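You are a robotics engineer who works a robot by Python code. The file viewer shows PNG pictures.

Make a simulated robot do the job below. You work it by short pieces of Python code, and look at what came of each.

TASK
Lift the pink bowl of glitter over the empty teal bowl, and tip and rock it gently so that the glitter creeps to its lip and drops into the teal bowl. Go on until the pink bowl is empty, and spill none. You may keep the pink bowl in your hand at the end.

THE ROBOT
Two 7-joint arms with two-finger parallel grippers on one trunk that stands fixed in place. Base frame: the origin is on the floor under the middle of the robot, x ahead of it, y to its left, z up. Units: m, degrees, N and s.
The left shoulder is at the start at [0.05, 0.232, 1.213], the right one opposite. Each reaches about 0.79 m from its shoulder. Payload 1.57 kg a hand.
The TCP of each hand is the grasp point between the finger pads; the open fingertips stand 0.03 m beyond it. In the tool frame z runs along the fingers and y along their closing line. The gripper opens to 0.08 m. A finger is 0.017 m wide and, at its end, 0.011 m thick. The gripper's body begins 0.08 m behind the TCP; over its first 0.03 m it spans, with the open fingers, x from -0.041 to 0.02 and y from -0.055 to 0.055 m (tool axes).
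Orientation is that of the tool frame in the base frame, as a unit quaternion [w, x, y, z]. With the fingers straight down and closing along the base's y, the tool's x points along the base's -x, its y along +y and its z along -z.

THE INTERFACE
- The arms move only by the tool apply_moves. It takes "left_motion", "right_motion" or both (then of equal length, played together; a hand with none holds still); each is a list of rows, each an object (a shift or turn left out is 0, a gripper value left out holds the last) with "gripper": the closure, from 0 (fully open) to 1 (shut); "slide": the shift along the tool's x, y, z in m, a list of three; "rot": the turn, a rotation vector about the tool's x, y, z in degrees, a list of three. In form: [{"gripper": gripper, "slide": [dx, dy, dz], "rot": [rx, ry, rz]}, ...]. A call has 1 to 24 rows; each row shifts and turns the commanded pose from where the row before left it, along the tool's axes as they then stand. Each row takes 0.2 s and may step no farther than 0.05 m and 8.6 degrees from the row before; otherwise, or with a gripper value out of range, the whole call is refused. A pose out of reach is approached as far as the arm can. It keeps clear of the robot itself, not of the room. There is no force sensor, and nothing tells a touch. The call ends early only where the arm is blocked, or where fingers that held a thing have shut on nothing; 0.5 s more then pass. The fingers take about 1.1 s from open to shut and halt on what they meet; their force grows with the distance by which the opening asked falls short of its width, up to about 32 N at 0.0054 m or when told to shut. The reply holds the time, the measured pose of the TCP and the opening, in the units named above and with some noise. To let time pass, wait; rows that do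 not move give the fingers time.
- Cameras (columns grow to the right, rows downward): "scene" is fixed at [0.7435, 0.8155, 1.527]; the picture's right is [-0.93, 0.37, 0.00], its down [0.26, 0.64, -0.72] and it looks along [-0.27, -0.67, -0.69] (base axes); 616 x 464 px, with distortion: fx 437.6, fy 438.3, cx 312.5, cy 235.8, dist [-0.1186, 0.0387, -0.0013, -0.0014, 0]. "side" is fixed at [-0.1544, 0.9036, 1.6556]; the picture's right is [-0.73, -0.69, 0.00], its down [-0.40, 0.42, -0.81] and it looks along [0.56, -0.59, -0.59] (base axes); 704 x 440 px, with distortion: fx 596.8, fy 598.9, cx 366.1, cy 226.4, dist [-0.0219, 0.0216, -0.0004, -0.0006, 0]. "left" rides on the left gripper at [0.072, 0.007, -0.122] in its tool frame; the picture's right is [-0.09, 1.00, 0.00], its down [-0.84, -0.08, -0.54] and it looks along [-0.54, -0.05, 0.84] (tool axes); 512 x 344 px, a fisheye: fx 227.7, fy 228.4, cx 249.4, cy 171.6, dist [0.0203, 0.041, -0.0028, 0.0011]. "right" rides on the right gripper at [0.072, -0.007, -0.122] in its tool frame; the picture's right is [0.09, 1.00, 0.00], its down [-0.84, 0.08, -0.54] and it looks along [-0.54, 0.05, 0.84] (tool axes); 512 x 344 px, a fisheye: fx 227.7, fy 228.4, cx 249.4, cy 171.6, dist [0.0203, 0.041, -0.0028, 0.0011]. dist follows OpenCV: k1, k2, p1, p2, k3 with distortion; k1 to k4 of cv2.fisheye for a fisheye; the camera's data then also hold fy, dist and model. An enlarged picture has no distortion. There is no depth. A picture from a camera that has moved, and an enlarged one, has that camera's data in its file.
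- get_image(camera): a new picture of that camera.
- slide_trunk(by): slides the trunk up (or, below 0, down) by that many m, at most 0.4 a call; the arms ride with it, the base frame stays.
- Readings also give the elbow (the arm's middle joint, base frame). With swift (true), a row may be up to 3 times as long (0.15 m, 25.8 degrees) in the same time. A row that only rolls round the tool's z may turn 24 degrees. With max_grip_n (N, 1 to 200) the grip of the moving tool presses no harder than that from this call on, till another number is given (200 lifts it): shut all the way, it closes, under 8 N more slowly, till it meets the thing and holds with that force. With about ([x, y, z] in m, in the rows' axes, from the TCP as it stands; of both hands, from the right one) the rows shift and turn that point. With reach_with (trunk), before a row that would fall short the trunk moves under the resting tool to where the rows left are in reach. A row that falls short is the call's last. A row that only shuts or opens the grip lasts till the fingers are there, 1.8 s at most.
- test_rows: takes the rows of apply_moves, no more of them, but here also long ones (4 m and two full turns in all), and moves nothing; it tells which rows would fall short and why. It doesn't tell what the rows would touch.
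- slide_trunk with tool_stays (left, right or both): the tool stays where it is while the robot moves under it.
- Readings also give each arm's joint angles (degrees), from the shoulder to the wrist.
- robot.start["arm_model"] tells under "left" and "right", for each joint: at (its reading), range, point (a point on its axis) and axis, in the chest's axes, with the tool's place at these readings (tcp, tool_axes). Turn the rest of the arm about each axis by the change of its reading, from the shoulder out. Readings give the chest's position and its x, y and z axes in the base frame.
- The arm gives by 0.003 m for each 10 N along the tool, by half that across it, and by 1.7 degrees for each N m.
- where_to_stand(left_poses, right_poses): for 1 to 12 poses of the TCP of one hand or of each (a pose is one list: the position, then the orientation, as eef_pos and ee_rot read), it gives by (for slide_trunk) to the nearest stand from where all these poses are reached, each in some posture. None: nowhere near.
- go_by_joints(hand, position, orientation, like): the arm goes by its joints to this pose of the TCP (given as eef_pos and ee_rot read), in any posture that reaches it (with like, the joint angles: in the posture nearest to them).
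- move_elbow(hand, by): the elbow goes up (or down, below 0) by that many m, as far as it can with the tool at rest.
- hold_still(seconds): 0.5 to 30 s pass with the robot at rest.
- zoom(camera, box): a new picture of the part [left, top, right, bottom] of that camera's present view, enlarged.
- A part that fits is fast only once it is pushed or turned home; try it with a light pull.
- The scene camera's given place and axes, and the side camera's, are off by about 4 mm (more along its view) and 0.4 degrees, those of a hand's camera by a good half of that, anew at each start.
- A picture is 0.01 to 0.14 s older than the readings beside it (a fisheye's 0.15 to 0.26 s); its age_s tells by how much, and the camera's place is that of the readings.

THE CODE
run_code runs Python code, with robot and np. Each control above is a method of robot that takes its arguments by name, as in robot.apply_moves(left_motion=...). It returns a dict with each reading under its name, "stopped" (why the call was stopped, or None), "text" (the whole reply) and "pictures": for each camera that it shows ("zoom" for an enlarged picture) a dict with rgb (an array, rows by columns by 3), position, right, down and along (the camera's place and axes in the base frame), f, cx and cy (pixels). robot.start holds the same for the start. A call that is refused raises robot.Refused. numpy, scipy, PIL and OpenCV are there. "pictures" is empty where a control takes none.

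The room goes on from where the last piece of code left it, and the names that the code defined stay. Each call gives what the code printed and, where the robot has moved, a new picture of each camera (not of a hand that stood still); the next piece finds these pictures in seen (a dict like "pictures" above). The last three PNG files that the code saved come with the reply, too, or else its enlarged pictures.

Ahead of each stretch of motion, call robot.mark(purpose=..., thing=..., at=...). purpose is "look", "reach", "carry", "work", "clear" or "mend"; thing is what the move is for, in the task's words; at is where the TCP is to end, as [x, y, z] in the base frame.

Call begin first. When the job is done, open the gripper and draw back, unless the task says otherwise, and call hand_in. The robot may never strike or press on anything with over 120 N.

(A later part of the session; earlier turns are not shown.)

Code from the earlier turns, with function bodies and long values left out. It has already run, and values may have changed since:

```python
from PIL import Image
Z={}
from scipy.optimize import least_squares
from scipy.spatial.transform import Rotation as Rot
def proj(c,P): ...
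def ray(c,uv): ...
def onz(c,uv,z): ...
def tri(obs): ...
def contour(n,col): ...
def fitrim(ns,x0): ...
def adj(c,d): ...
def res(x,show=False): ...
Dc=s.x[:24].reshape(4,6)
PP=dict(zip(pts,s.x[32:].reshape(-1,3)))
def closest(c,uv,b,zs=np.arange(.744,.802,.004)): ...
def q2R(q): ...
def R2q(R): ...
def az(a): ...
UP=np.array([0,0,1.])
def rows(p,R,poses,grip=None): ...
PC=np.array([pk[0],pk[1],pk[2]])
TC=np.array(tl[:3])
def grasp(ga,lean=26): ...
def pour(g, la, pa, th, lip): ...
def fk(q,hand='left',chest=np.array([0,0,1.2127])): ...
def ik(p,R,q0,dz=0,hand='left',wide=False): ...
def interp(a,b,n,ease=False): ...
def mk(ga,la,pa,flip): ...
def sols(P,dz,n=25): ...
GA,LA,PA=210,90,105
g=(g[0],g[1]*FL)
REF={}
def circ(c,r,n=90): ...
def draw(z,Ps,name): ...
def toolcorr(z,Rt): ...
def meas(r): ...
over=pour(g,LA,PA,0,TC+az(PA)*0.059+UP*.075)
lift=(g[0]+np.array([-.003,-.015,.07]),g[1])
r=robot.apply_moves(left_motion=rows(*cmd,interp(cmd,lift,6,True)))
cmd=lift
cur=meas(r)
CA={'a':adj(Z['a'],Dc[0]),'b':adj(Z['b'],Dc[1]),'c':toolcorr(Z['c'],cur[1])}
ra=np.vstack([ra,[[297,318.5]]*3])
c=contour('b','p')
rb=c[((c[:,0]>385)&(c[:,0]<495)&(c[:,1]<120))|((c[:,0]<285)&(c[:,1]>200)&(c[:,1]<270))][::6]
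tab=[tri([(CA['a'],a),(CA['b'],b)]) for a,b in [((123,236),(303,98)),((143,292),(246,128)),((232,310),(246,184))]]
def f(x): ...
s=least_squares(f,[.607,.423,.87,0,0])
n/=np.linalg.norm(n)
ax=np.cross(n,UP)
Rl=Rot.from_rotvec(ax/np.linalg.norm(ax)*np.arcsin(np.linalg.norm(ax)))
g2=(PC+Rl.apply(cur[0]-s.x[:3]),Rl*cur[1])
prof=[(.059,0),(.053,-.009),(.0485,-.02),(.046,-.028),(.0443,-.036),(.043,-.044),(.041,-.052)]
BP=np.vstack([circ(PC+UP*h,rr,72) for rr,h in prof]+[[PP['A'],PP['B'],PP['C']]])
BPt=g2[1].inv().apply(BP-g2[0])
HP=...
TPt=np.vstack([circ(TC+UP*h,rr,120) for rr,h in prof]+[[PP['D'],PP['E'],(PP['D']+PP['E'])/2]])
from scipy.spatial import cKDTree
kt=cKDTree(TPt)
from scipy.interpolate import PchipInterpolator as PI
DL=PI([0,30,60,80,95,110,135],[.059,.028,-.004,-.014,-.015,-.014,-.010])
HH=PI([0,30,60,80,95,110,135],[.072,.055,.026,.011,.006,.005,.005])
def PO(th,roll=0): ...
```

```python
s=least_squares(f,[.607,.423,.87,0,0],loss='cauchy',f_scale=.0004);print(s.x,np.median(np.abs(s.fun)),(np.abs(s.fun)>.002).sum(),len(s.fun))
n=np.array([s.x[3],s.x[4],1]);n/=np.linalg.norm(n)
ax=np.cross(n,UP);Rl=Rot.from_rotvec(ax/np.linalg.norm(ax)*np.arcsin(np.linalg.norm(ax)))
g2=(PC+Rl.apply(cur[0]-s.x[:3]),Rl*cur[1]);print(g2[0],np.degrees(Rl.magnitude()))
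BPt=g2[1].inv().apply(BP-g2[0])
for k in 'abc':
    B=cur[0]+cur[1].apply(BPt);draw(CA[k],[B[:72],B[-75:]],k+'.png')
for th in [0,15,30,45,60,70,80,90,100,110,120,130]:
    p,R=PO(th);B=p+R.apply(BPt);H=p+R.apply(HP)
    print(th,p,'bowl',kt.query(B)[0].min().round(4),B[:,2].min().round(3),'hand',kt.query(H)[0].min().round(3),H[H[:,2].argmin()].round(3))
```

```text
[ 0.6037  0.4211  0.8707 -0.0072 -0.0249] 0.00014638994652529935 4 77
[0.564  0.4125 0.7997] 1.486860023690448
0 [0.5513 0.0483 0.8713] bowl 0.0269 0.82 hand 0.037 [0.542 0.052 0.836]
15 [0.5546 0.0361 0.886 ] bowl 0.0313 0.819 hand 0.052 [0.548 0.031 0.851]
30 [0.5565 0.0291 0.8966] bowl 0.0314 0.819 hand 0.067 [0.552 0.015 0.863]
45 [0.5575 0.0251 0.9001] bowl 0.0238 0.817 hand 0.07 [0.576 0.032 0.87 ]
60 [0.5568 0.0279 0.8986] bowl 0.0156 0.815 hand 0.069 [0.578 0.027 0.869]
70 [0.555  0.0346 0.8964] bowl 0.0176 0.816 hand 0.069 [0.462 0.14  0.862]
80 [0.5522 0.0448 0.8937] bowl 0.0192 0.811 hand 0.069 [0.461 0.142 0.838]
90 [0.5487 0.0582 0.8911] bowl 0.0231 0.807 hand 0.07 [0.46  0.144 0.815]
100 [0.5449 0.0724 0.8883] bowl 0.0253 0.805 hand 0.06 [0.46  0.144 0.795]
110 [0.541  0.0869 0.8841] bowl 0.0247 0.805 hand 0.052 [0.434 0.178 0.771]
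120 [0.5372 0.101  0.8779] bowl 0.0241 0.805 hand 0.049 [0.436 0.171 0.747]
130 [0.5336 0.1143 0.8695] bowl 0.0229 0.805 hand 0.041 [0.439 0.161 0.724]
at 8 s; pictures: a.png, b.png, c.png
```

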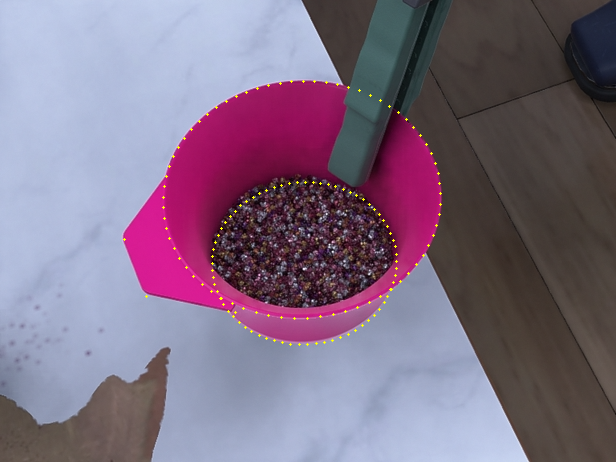

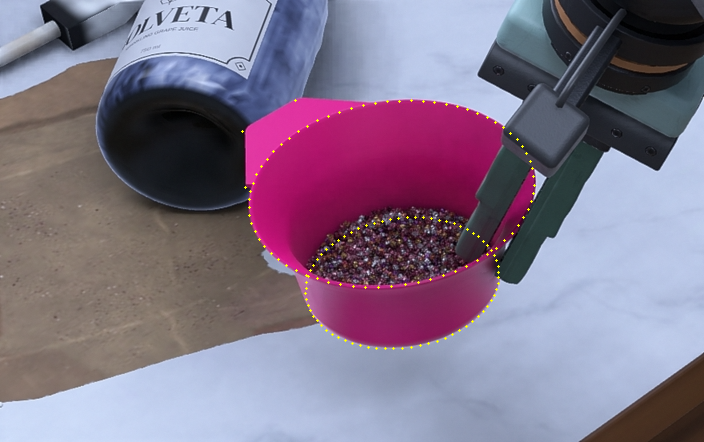

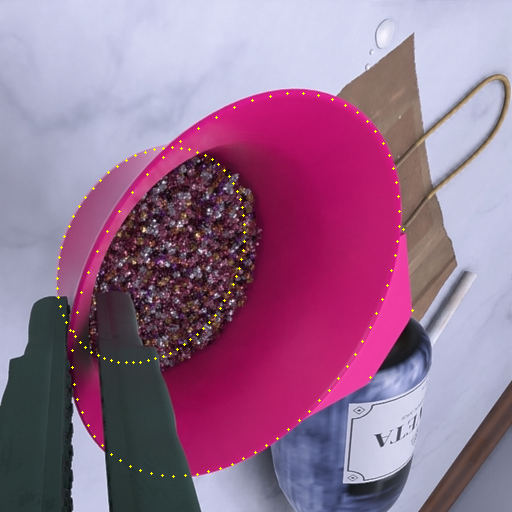

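```python
robot.mark(purpose='carry',thing='pink bowl of glitter',at=PO(0)[0].tolist())
r=robot.apply_moves(left_motion=rows(*cmd,interp(cmd,PO(0),14,True)));cmd=PO(0)
print(r['stopped'],r['left_eef_pos'],cmd[0],r['left_grip_width'])
def play(ths,rolls=None):
    global cmd,r
    P=[PO(t,0 if rolls is None else rolls[i]) for i,t in enumerate(ths)]
    robot.mark(purpose='work',thing='pink bowl of glitter',at=P[-1][0].tolist())
    r=robot.apply_moves(left_motion=rows(*cmd,P));cmd=P[-1]
    m=meas(r);print(r['t'],r['stopped'],'err',(m[0]-cmd[0]).round(4),np.degrees((m[1]*cmd[1].inv()).as_rotvec()).round(2),r['left_grip_width'],r['left_joint angles'])
def look():
    for n,cam,box in [('a','scene',[200,180,320,285]),('b','right',[325,120,425,210]),('c','left',[215,10,395,200])]:
        z=robot.zoom(camera=cam,box=box)['pictures']['zoom'];Z[n]=z
        Image.fromarray(z['rgb']).save(n+'.png')
if r['stopped'] is None and np.linalg.norm(meas(r)[0]-cmd[0])<.005:
    play([55*(.5-.5*np.cos(np.pi*i/14)) for i in range(1,15)])
look()
```

```text
None [0.5514, 0.0489, 0.8727] [0.5513 0.0483 0.8713] 0.0075
14.2 None err [ 0.0005  0.0005 -0.0008] [0.26 0.05 0.19] 0.0075 [30.2, 10.7, -31.9, 88.2, 34.7, -62.4, -1.8]
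at 15 s; pictures: scene, left, side, a.png, b.png, c.png
```

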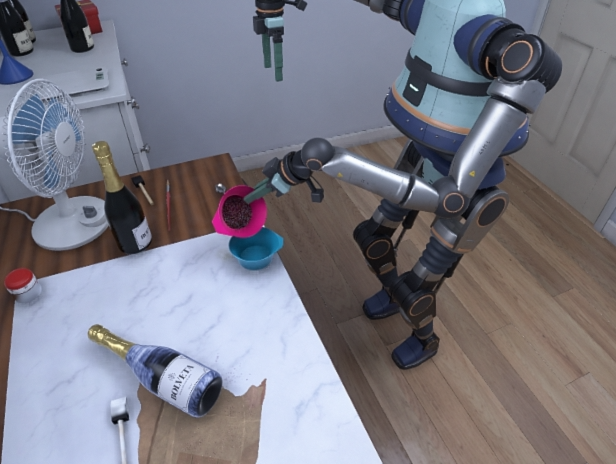

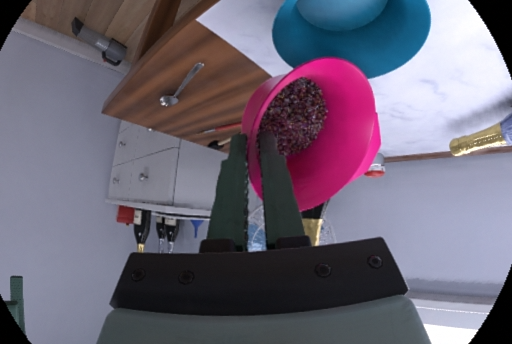

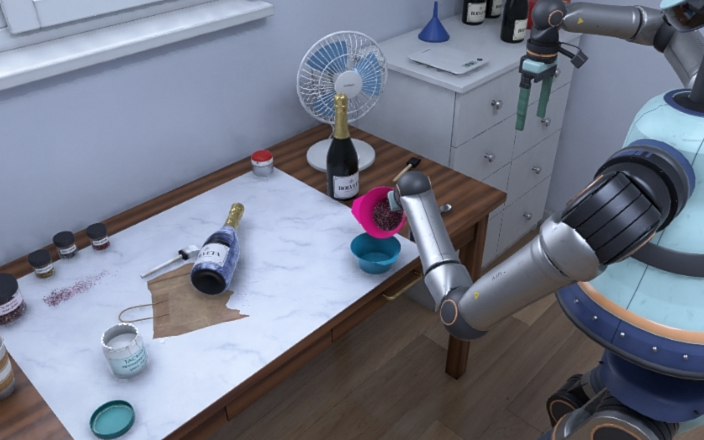

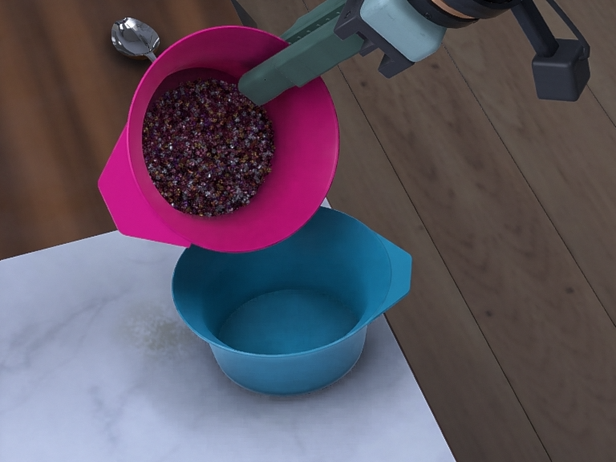

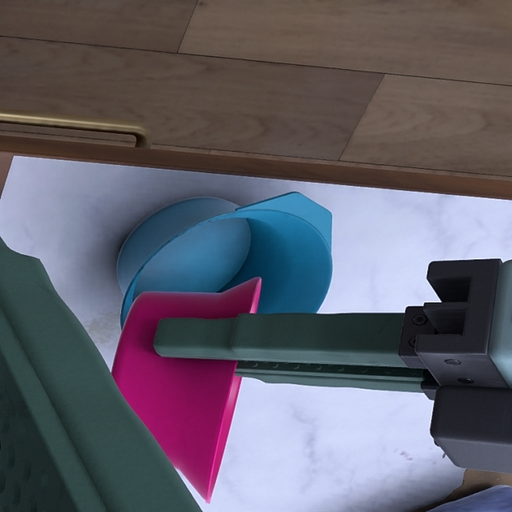

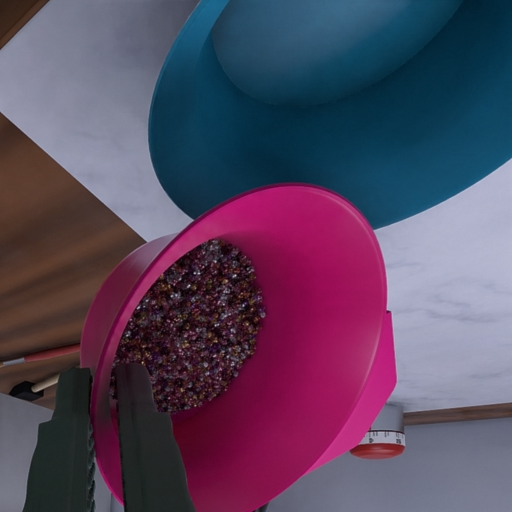

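```python
m=meas(r);B=m[0]+m[1].apply(BPt)
lip=B[:72][B[:72,2].argmin()];print(lip,TC)
drop=np.array([lip-UP*h for h in np.linspace(0,lip[2]-.75,15)])
z=robot.zoom(camera='side',box=[325,175,435,285])['pictures']['zoom']
draw(adj(Z['a'],Dc[0]),[B[:72],circ(TC,.059),drop],'a.png')
draw(adj(z,Dc[1]),[B[:72],circ(TC,.059),drop],'b.png')
draw(toolcorr(Z['c'],m[1]),[B[:72],circ(TC,.059),drop],'c.png')
```

```text
[0.5884 0.0853 0.8297] [0.5893 0.0848 0.7997]
at 15 s; pictures: a.png, b.png, c.png
```

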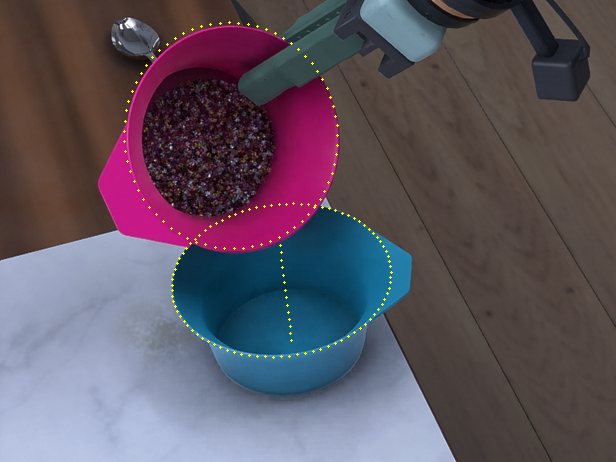

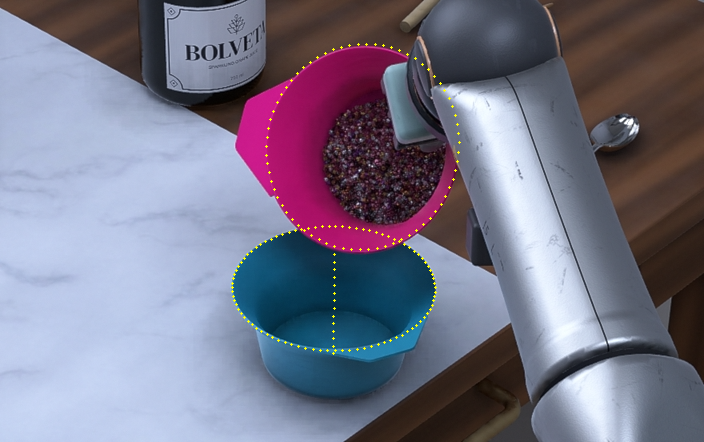

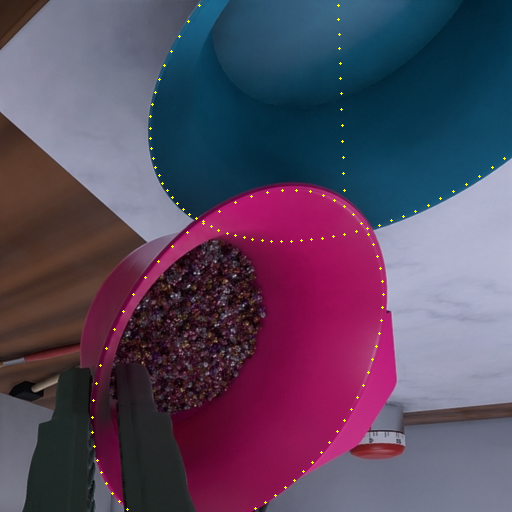

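```python
TH=55
def rock(th1,amp=3.5,n=24,per=4,roll=0):
    global cmd,r,TH
    P=[]
    for i in range(1,n+1):
        t=TH+(th1-TH)*i/n; w=np.sin(2*np.pi*i/per)
        P.append(pour(g2,LA+roll*w,PA,t+amp*w,TC+az(PA)*DL(t)+UP*HH(t)))
    cl=min(kt.query(p+R.apply(BPt))[0].min() for p,R in P);assert cl>.009,cl
    robot.mark(purpose='work',thing='pink bowl of glitter',at=P[-1][0].tolist())
    r=robot.apply_moves(left_motion=rows(*cmd,P));cmd=P[-1];TH=th1
    m=meas(r);print(r['t'],r['stopped'],'clear',round(cl,4),'err',(m[0]-cmd[0]).round(4),np.degrees((m[1]*cmd[1].inv()).as_rotvec()).round(2),r['left_grip_width'],r['left_joint angles'])
def look():
    for n,cam,box in [('a','scene',[200,180,320,285]),('b','side',[325,185,435,285]),('c','left',[215,10,395,200])]:
        z=robot.zoom(camera=cam,box=box)['pictures']['zoom'];Z[n]=z
        Image.fromarray(z['rgb']).save(n+'.png')
rock(76);look()
```

```text
20.4 None clear 0.0124 err [-0.0003 -0.0002  0.    ] [ 0.23  0.07 -0.06] 0.0075 [21.5, 15.6, -26.7, 86.6, 60.0, -42.2, -18.2]
at 21 s; pictures: scene, left, side, a.png, b.png, c.png
```

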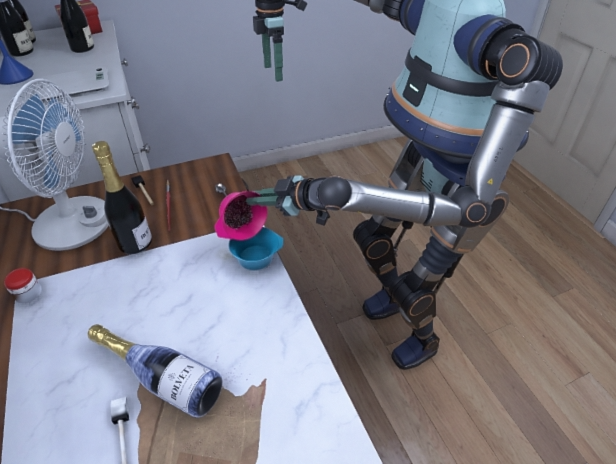

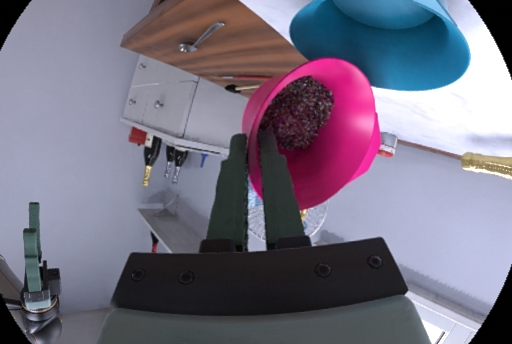

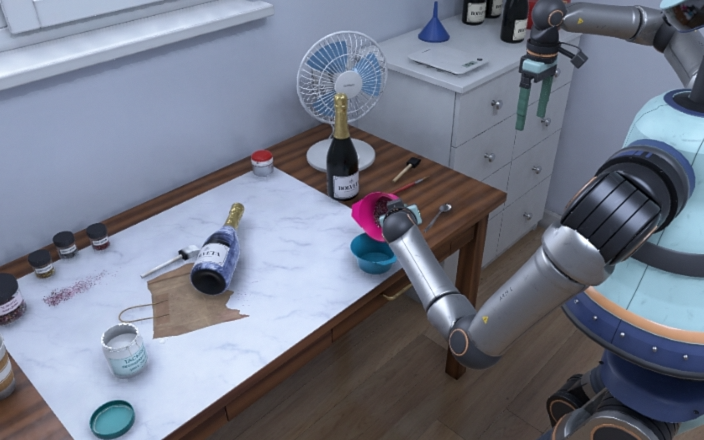

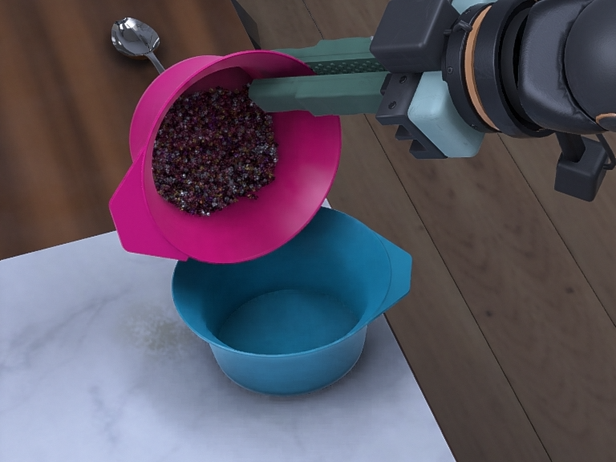

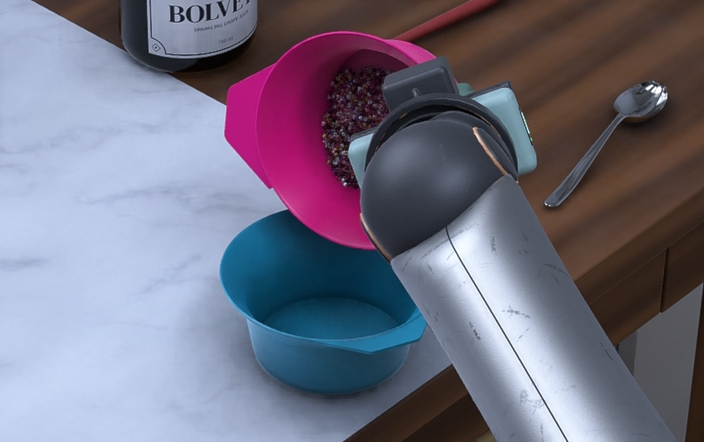

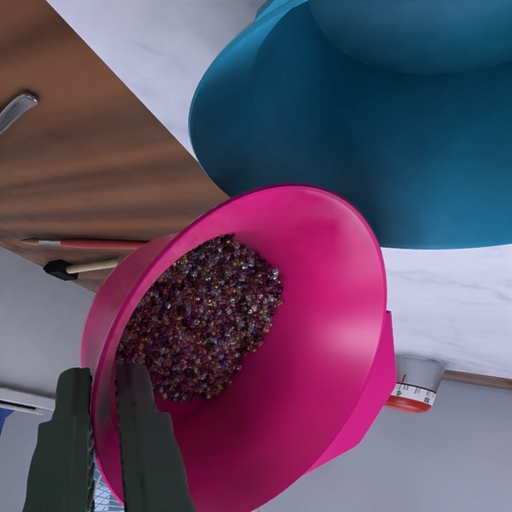

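```python
rock(90);look()
```

```text
26.1 None clear 0.0157 err [0.0014 0.0002 0.0007] [ 0.06  0.05 -0.11] 0.0074 [17.8, 17.2, -24.2, 80.4, 91.6, -35.1, -44.3]
at 27 s; pictures: scene, left, side, a.png, b.png, c.png
```

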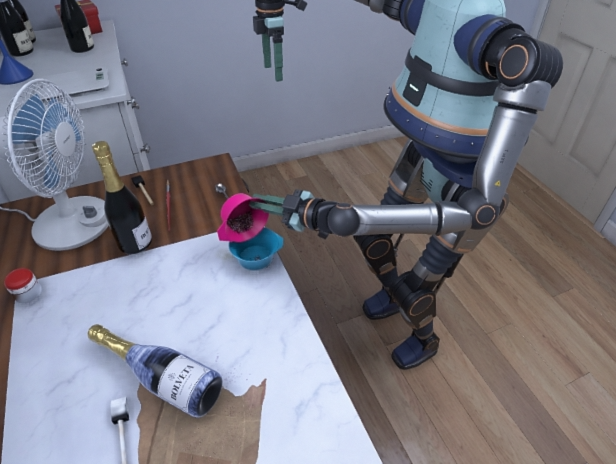

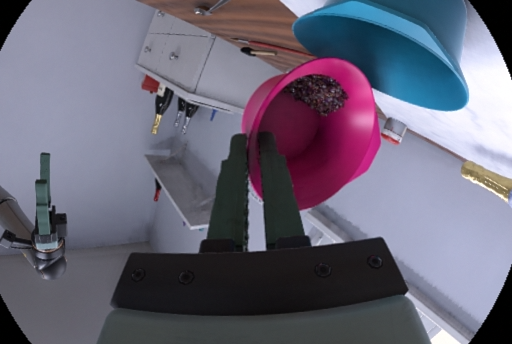

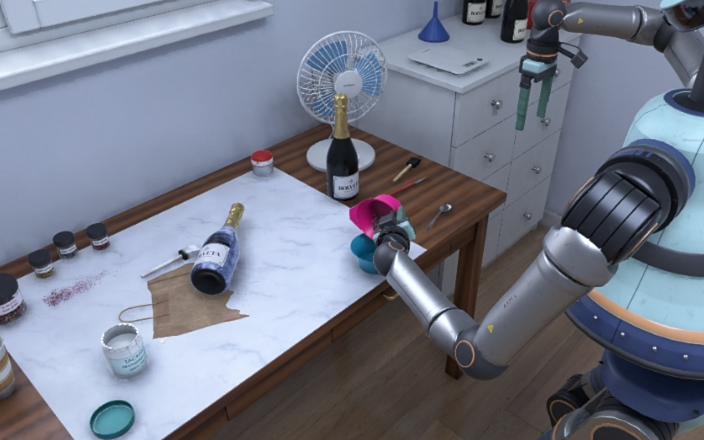

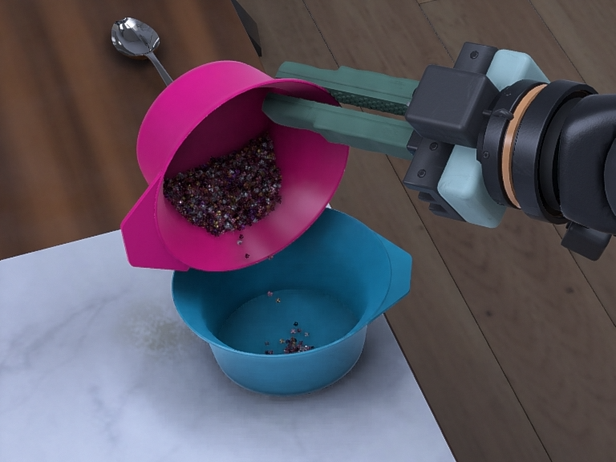

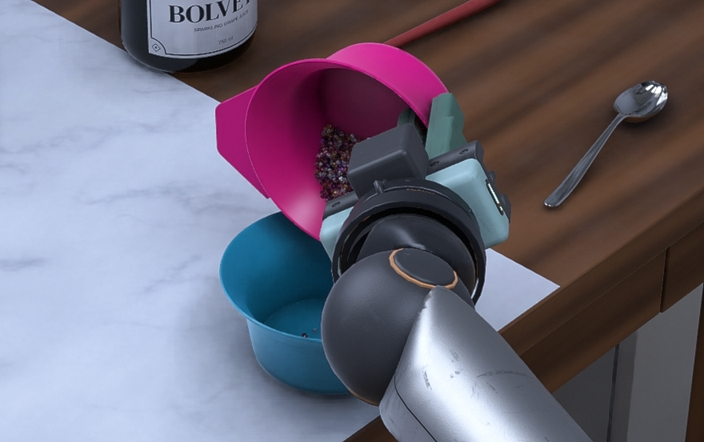

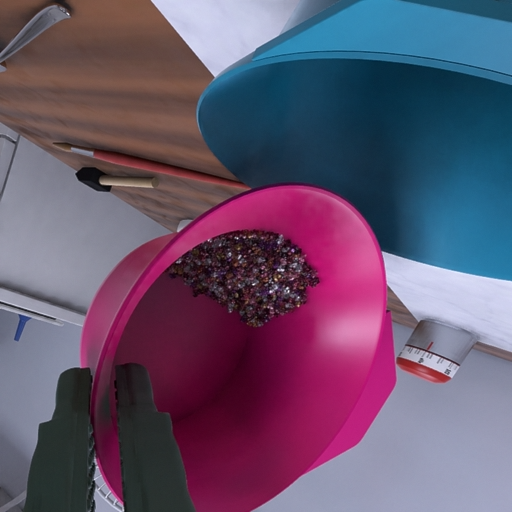

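```python
def look():
    for n,cam,box in [('a','scene',[200,185,320,290]),('b','right',[325,120,425,210]),('c','left',[215,10,395,200])]:
        z=robot.zoom(camera=cam,box=box)['pictures']['zoom'];Z[n]=z
        Image.fromarray(z['rgb']).save(n+'.png')
rock(101,amp=3);look()
```

```text
32.4 None clear 0.0214 err [-0.0013  0.0011  0.001 ] [0.13 0.28 0.06] 0.0071 [14.5, 12.9, -16.1, 73.6, 110.2, -42.1, -64.2]
at 34 s; pictures: scene, left, side, a.png, b.png, c.png
```

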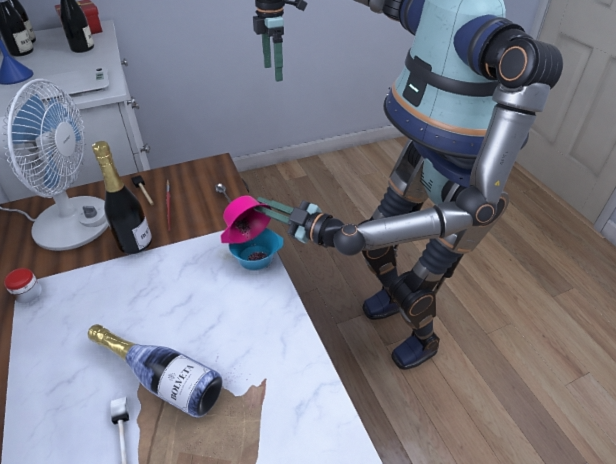

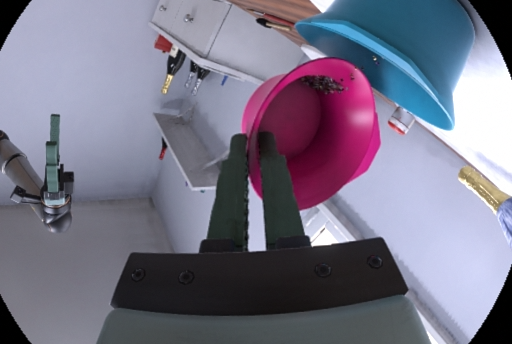

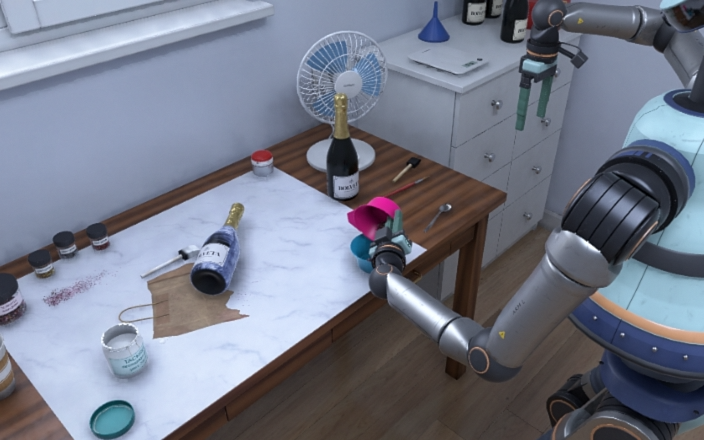

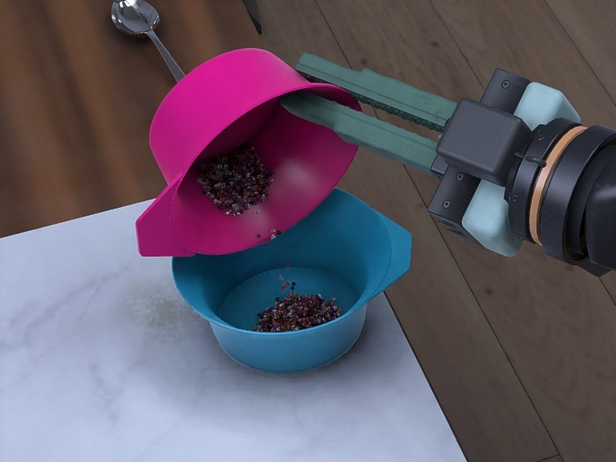

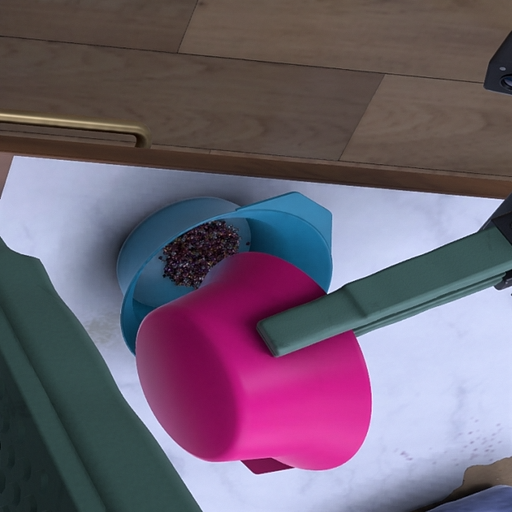

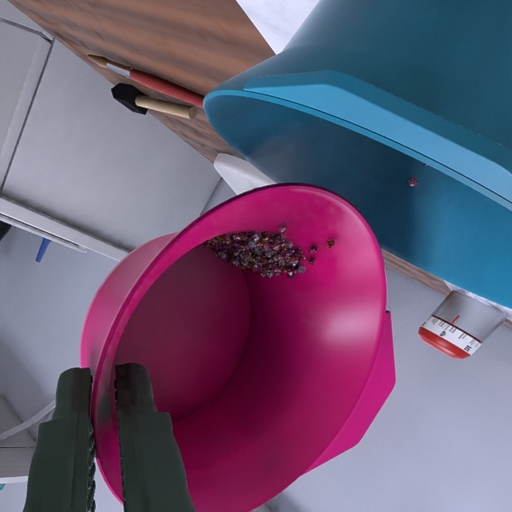

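```python
rock(113,amp=3);look()
```

```text
40.0 None clear 0.0245 err [-0.0005  0.0001  0.    ] [ 0.17 -0.31  0.08] 0.0071 [14.7, 7.8, -8.1, 61.6, 123.8, -54.9, -79.4]
at 40 s; pictures: scene, left, side, a.png, b.png, c.png
```

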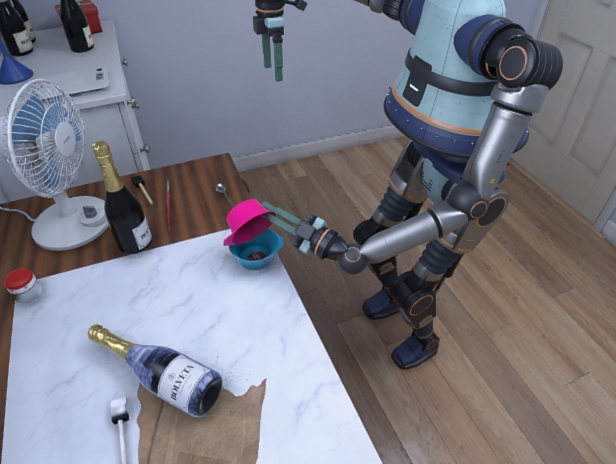

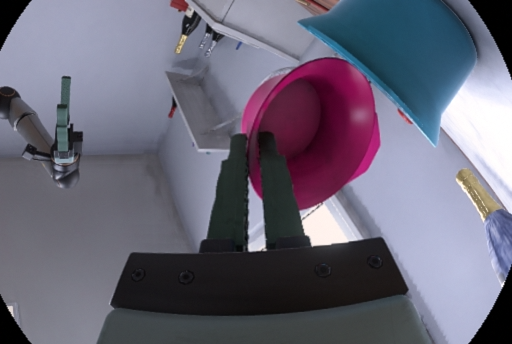

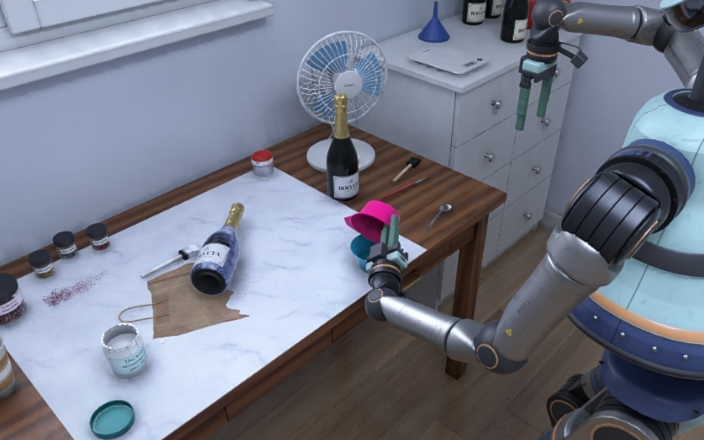

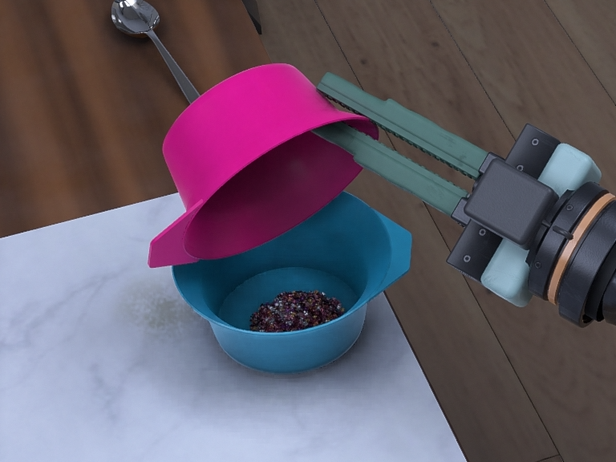

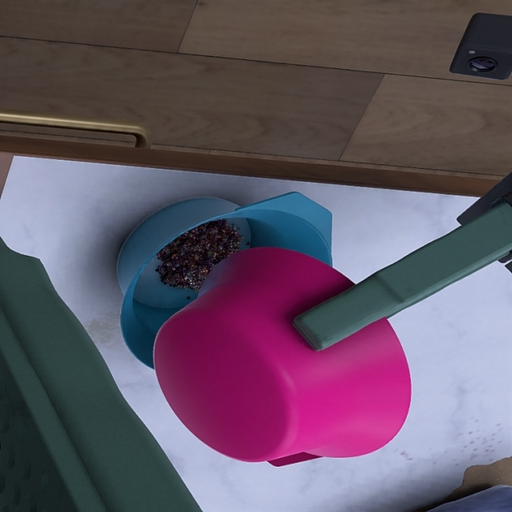

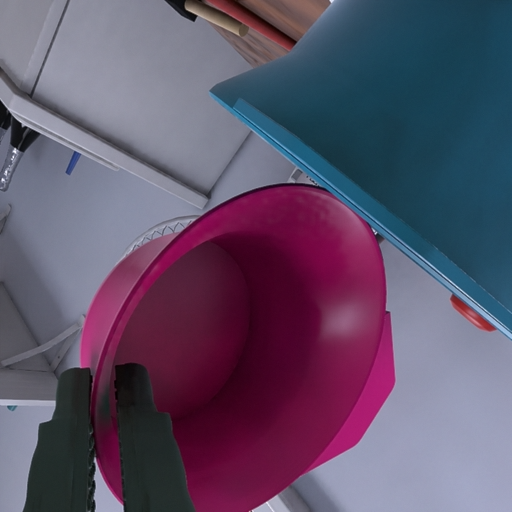

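```python
def bright(lst,gam=.6):
    for n,cam,box in lst:
        z=robot.zoom(camera=cam,box=box)['pictures']['zoom'];Z[n]=z
        Image.fromarray((255*(z['rgb']/255.)**gam).astype(np.uint8)).save(n+'.png')
bright([('a','scene',[215,200,290,270]),('c','left',[250,50,380,165])])
```

```text
at 40 s; pictures: a.png, c.png
```

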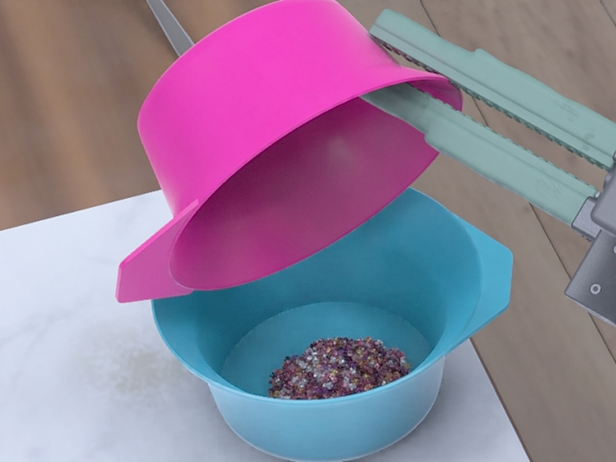

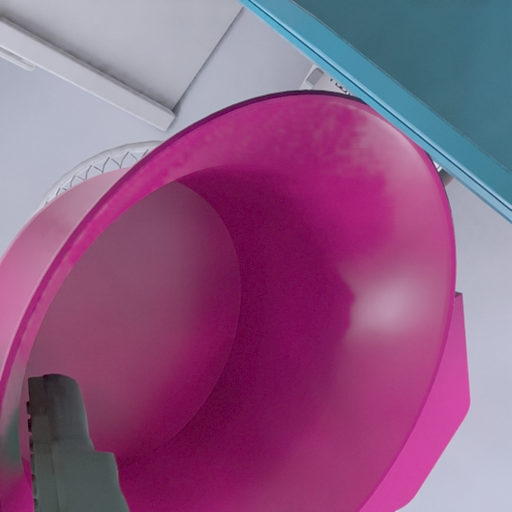

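```python
end=pour(g2,LA,95,0,np.array([.595,.26,.89])+az(95)*.059)
P=interp(cmd,end,24,True)
P=[(p+UP*.035*np.sin(np.pi*(.5-.5*np.cos(np.pi*(i+1)/24))),R) for i,(p,R) in enumerate(P)]
cl=[(kt.query(p+R.apply(BPt))[0].min(),(p+R.apply(BPt))[:,2].min(),kt.query(p+R.apply(HP))[0].min()) for p,R in P]
print(np.min(cl,0));rw=rows(*cmd,P);print(max(np.linalg.norm(x['rot']) for x in rw))
t=robot.test_rows(left_motion=rw)['text'];print(t)
assert np.min(cl,0)[0]>.015 and 'every row' in t
robot.mark(purpose='clear',thing='pink bowl',at=end[0].tolist())
r=robot.apply_moves(left_motion=rw);cmd=P[-1];print(r['text'])
bright([('a','scene',[190,195,320,305]),('b','side',[260,205,420,310]),('c','left',[230,45,390,215])],.8)
```

```text
[0.0248 0.8049 0.0519]
7.393550363866802
every row is in reach
t: 45.3
left_eef_pos: [0.5495, 0.2302, 0.8906]
left_ee_rot: [0.107, 0.449, 0.867, 0.188]
left_grip_width: 0.0071
left_joint angles: [54.3, 32.3, -62.3, 86.9, 35.5, -89.2, -9.3]
left_elbow: [0.2674, 0.3752, 1.0711]
right_eef_pos: [0.4174, -0.237, 1.0899]
right_ee_rot: [0.0, 0.001, 1.0, -0.001]
right_grip_width: 0.0799
right_joint angles: [101.9, 52.9, -88.0, 106.8, -79.7, 98.8, -125.1]
right_elbow: [0.2392, -0.4562, 1.2515]
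left joints allow a turn about the tool's z of: [180.0, -220.0]
trunk travel left (down, up): [-0.381, 0.062]
chest position: [0.0005, 0.0003, 1.2129]
chest axes: [[1.0, 0.0, -0.0001], [0.0, 1.0, 0.0001], [0.0001, -0.0001, 1.0]]
at 45 s; pictures: scene, left, side, a.png, b.png, c.png
```

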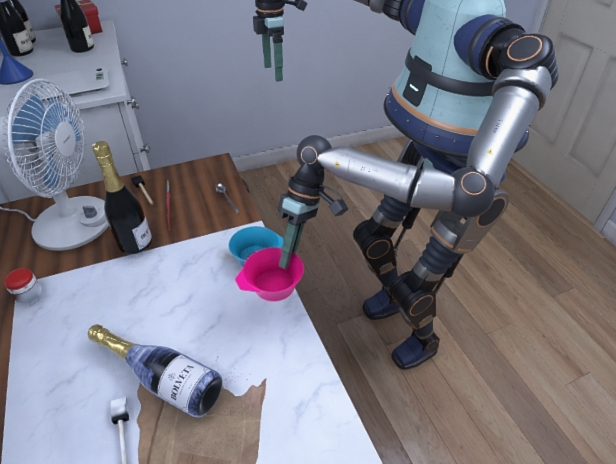

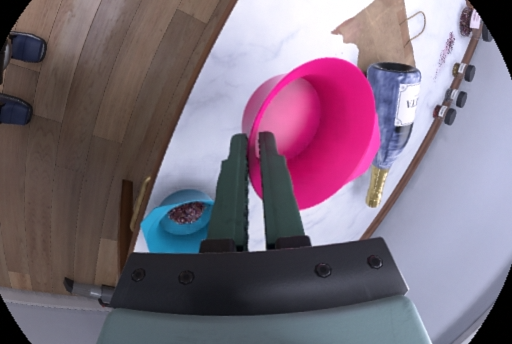

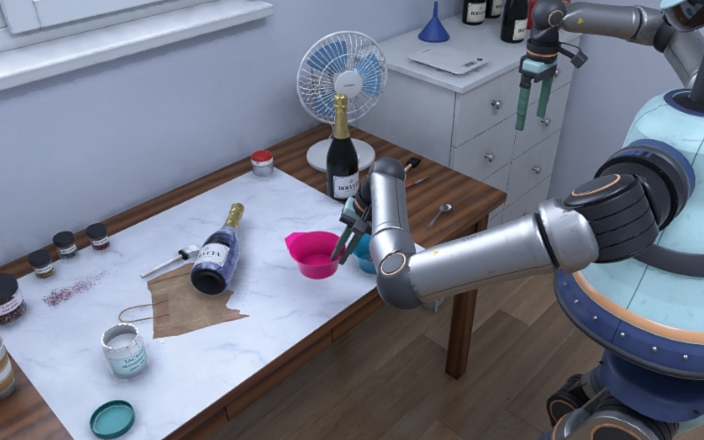

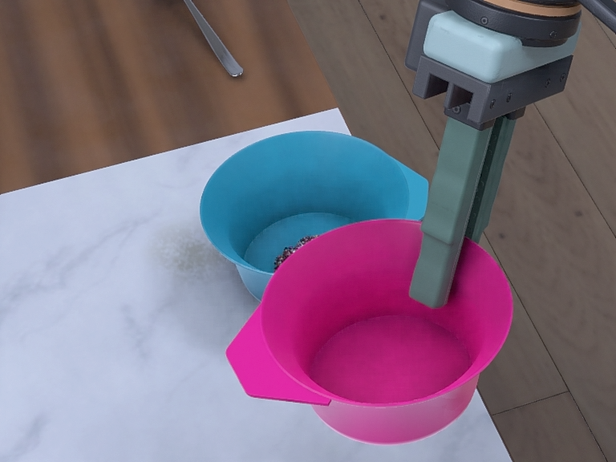

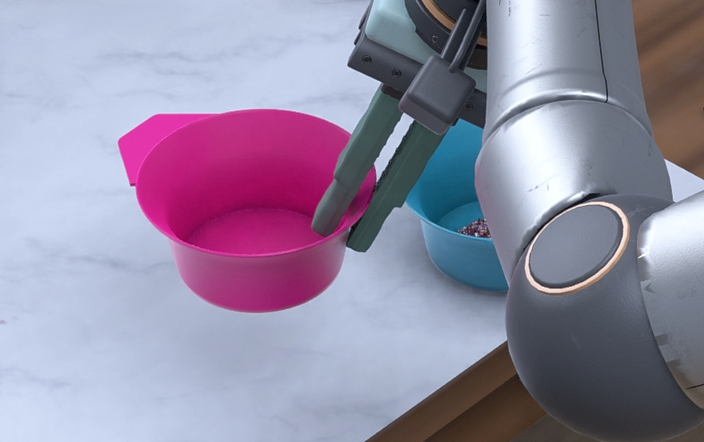

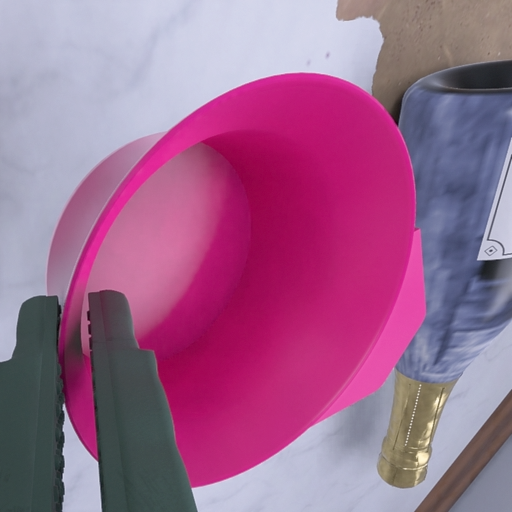

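```python
bright([('a','right',[325,125,430,215]),('b','left',[115,110,250,260]),('c','scene',[200,270,370,420])],.9)
Image.fromarray(np.hstack([REF['s2'][2]['rgb'],Z['c']['rgb']])).save('c.png')
```

```text
at 45 s; pictures: a.png, b.png, c.png
```

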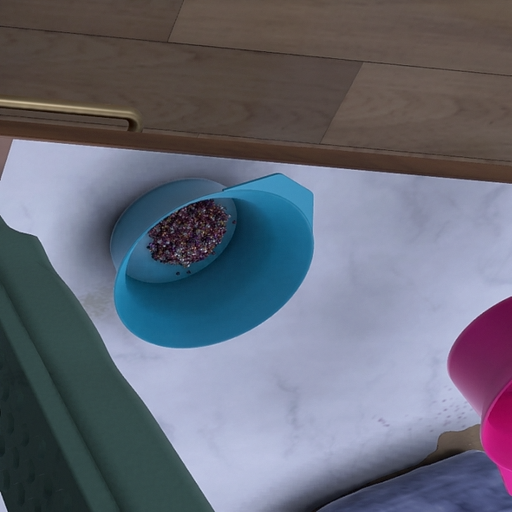

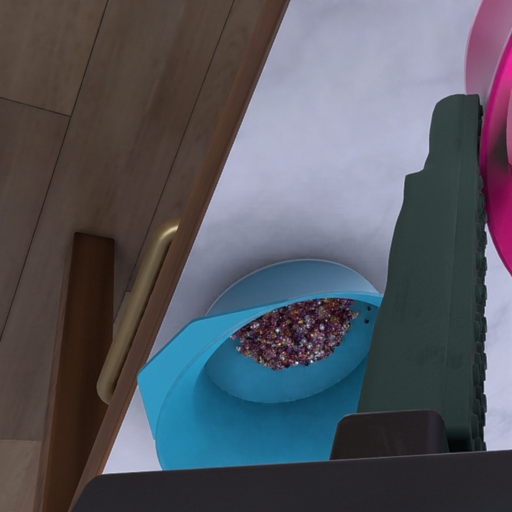

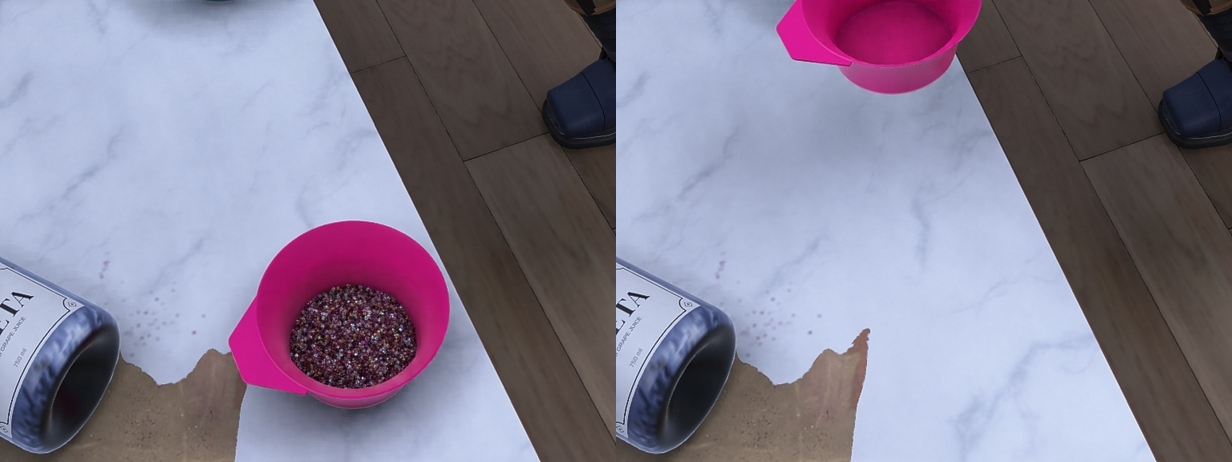

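Request:
hand_in()

```text
Handed in.
```

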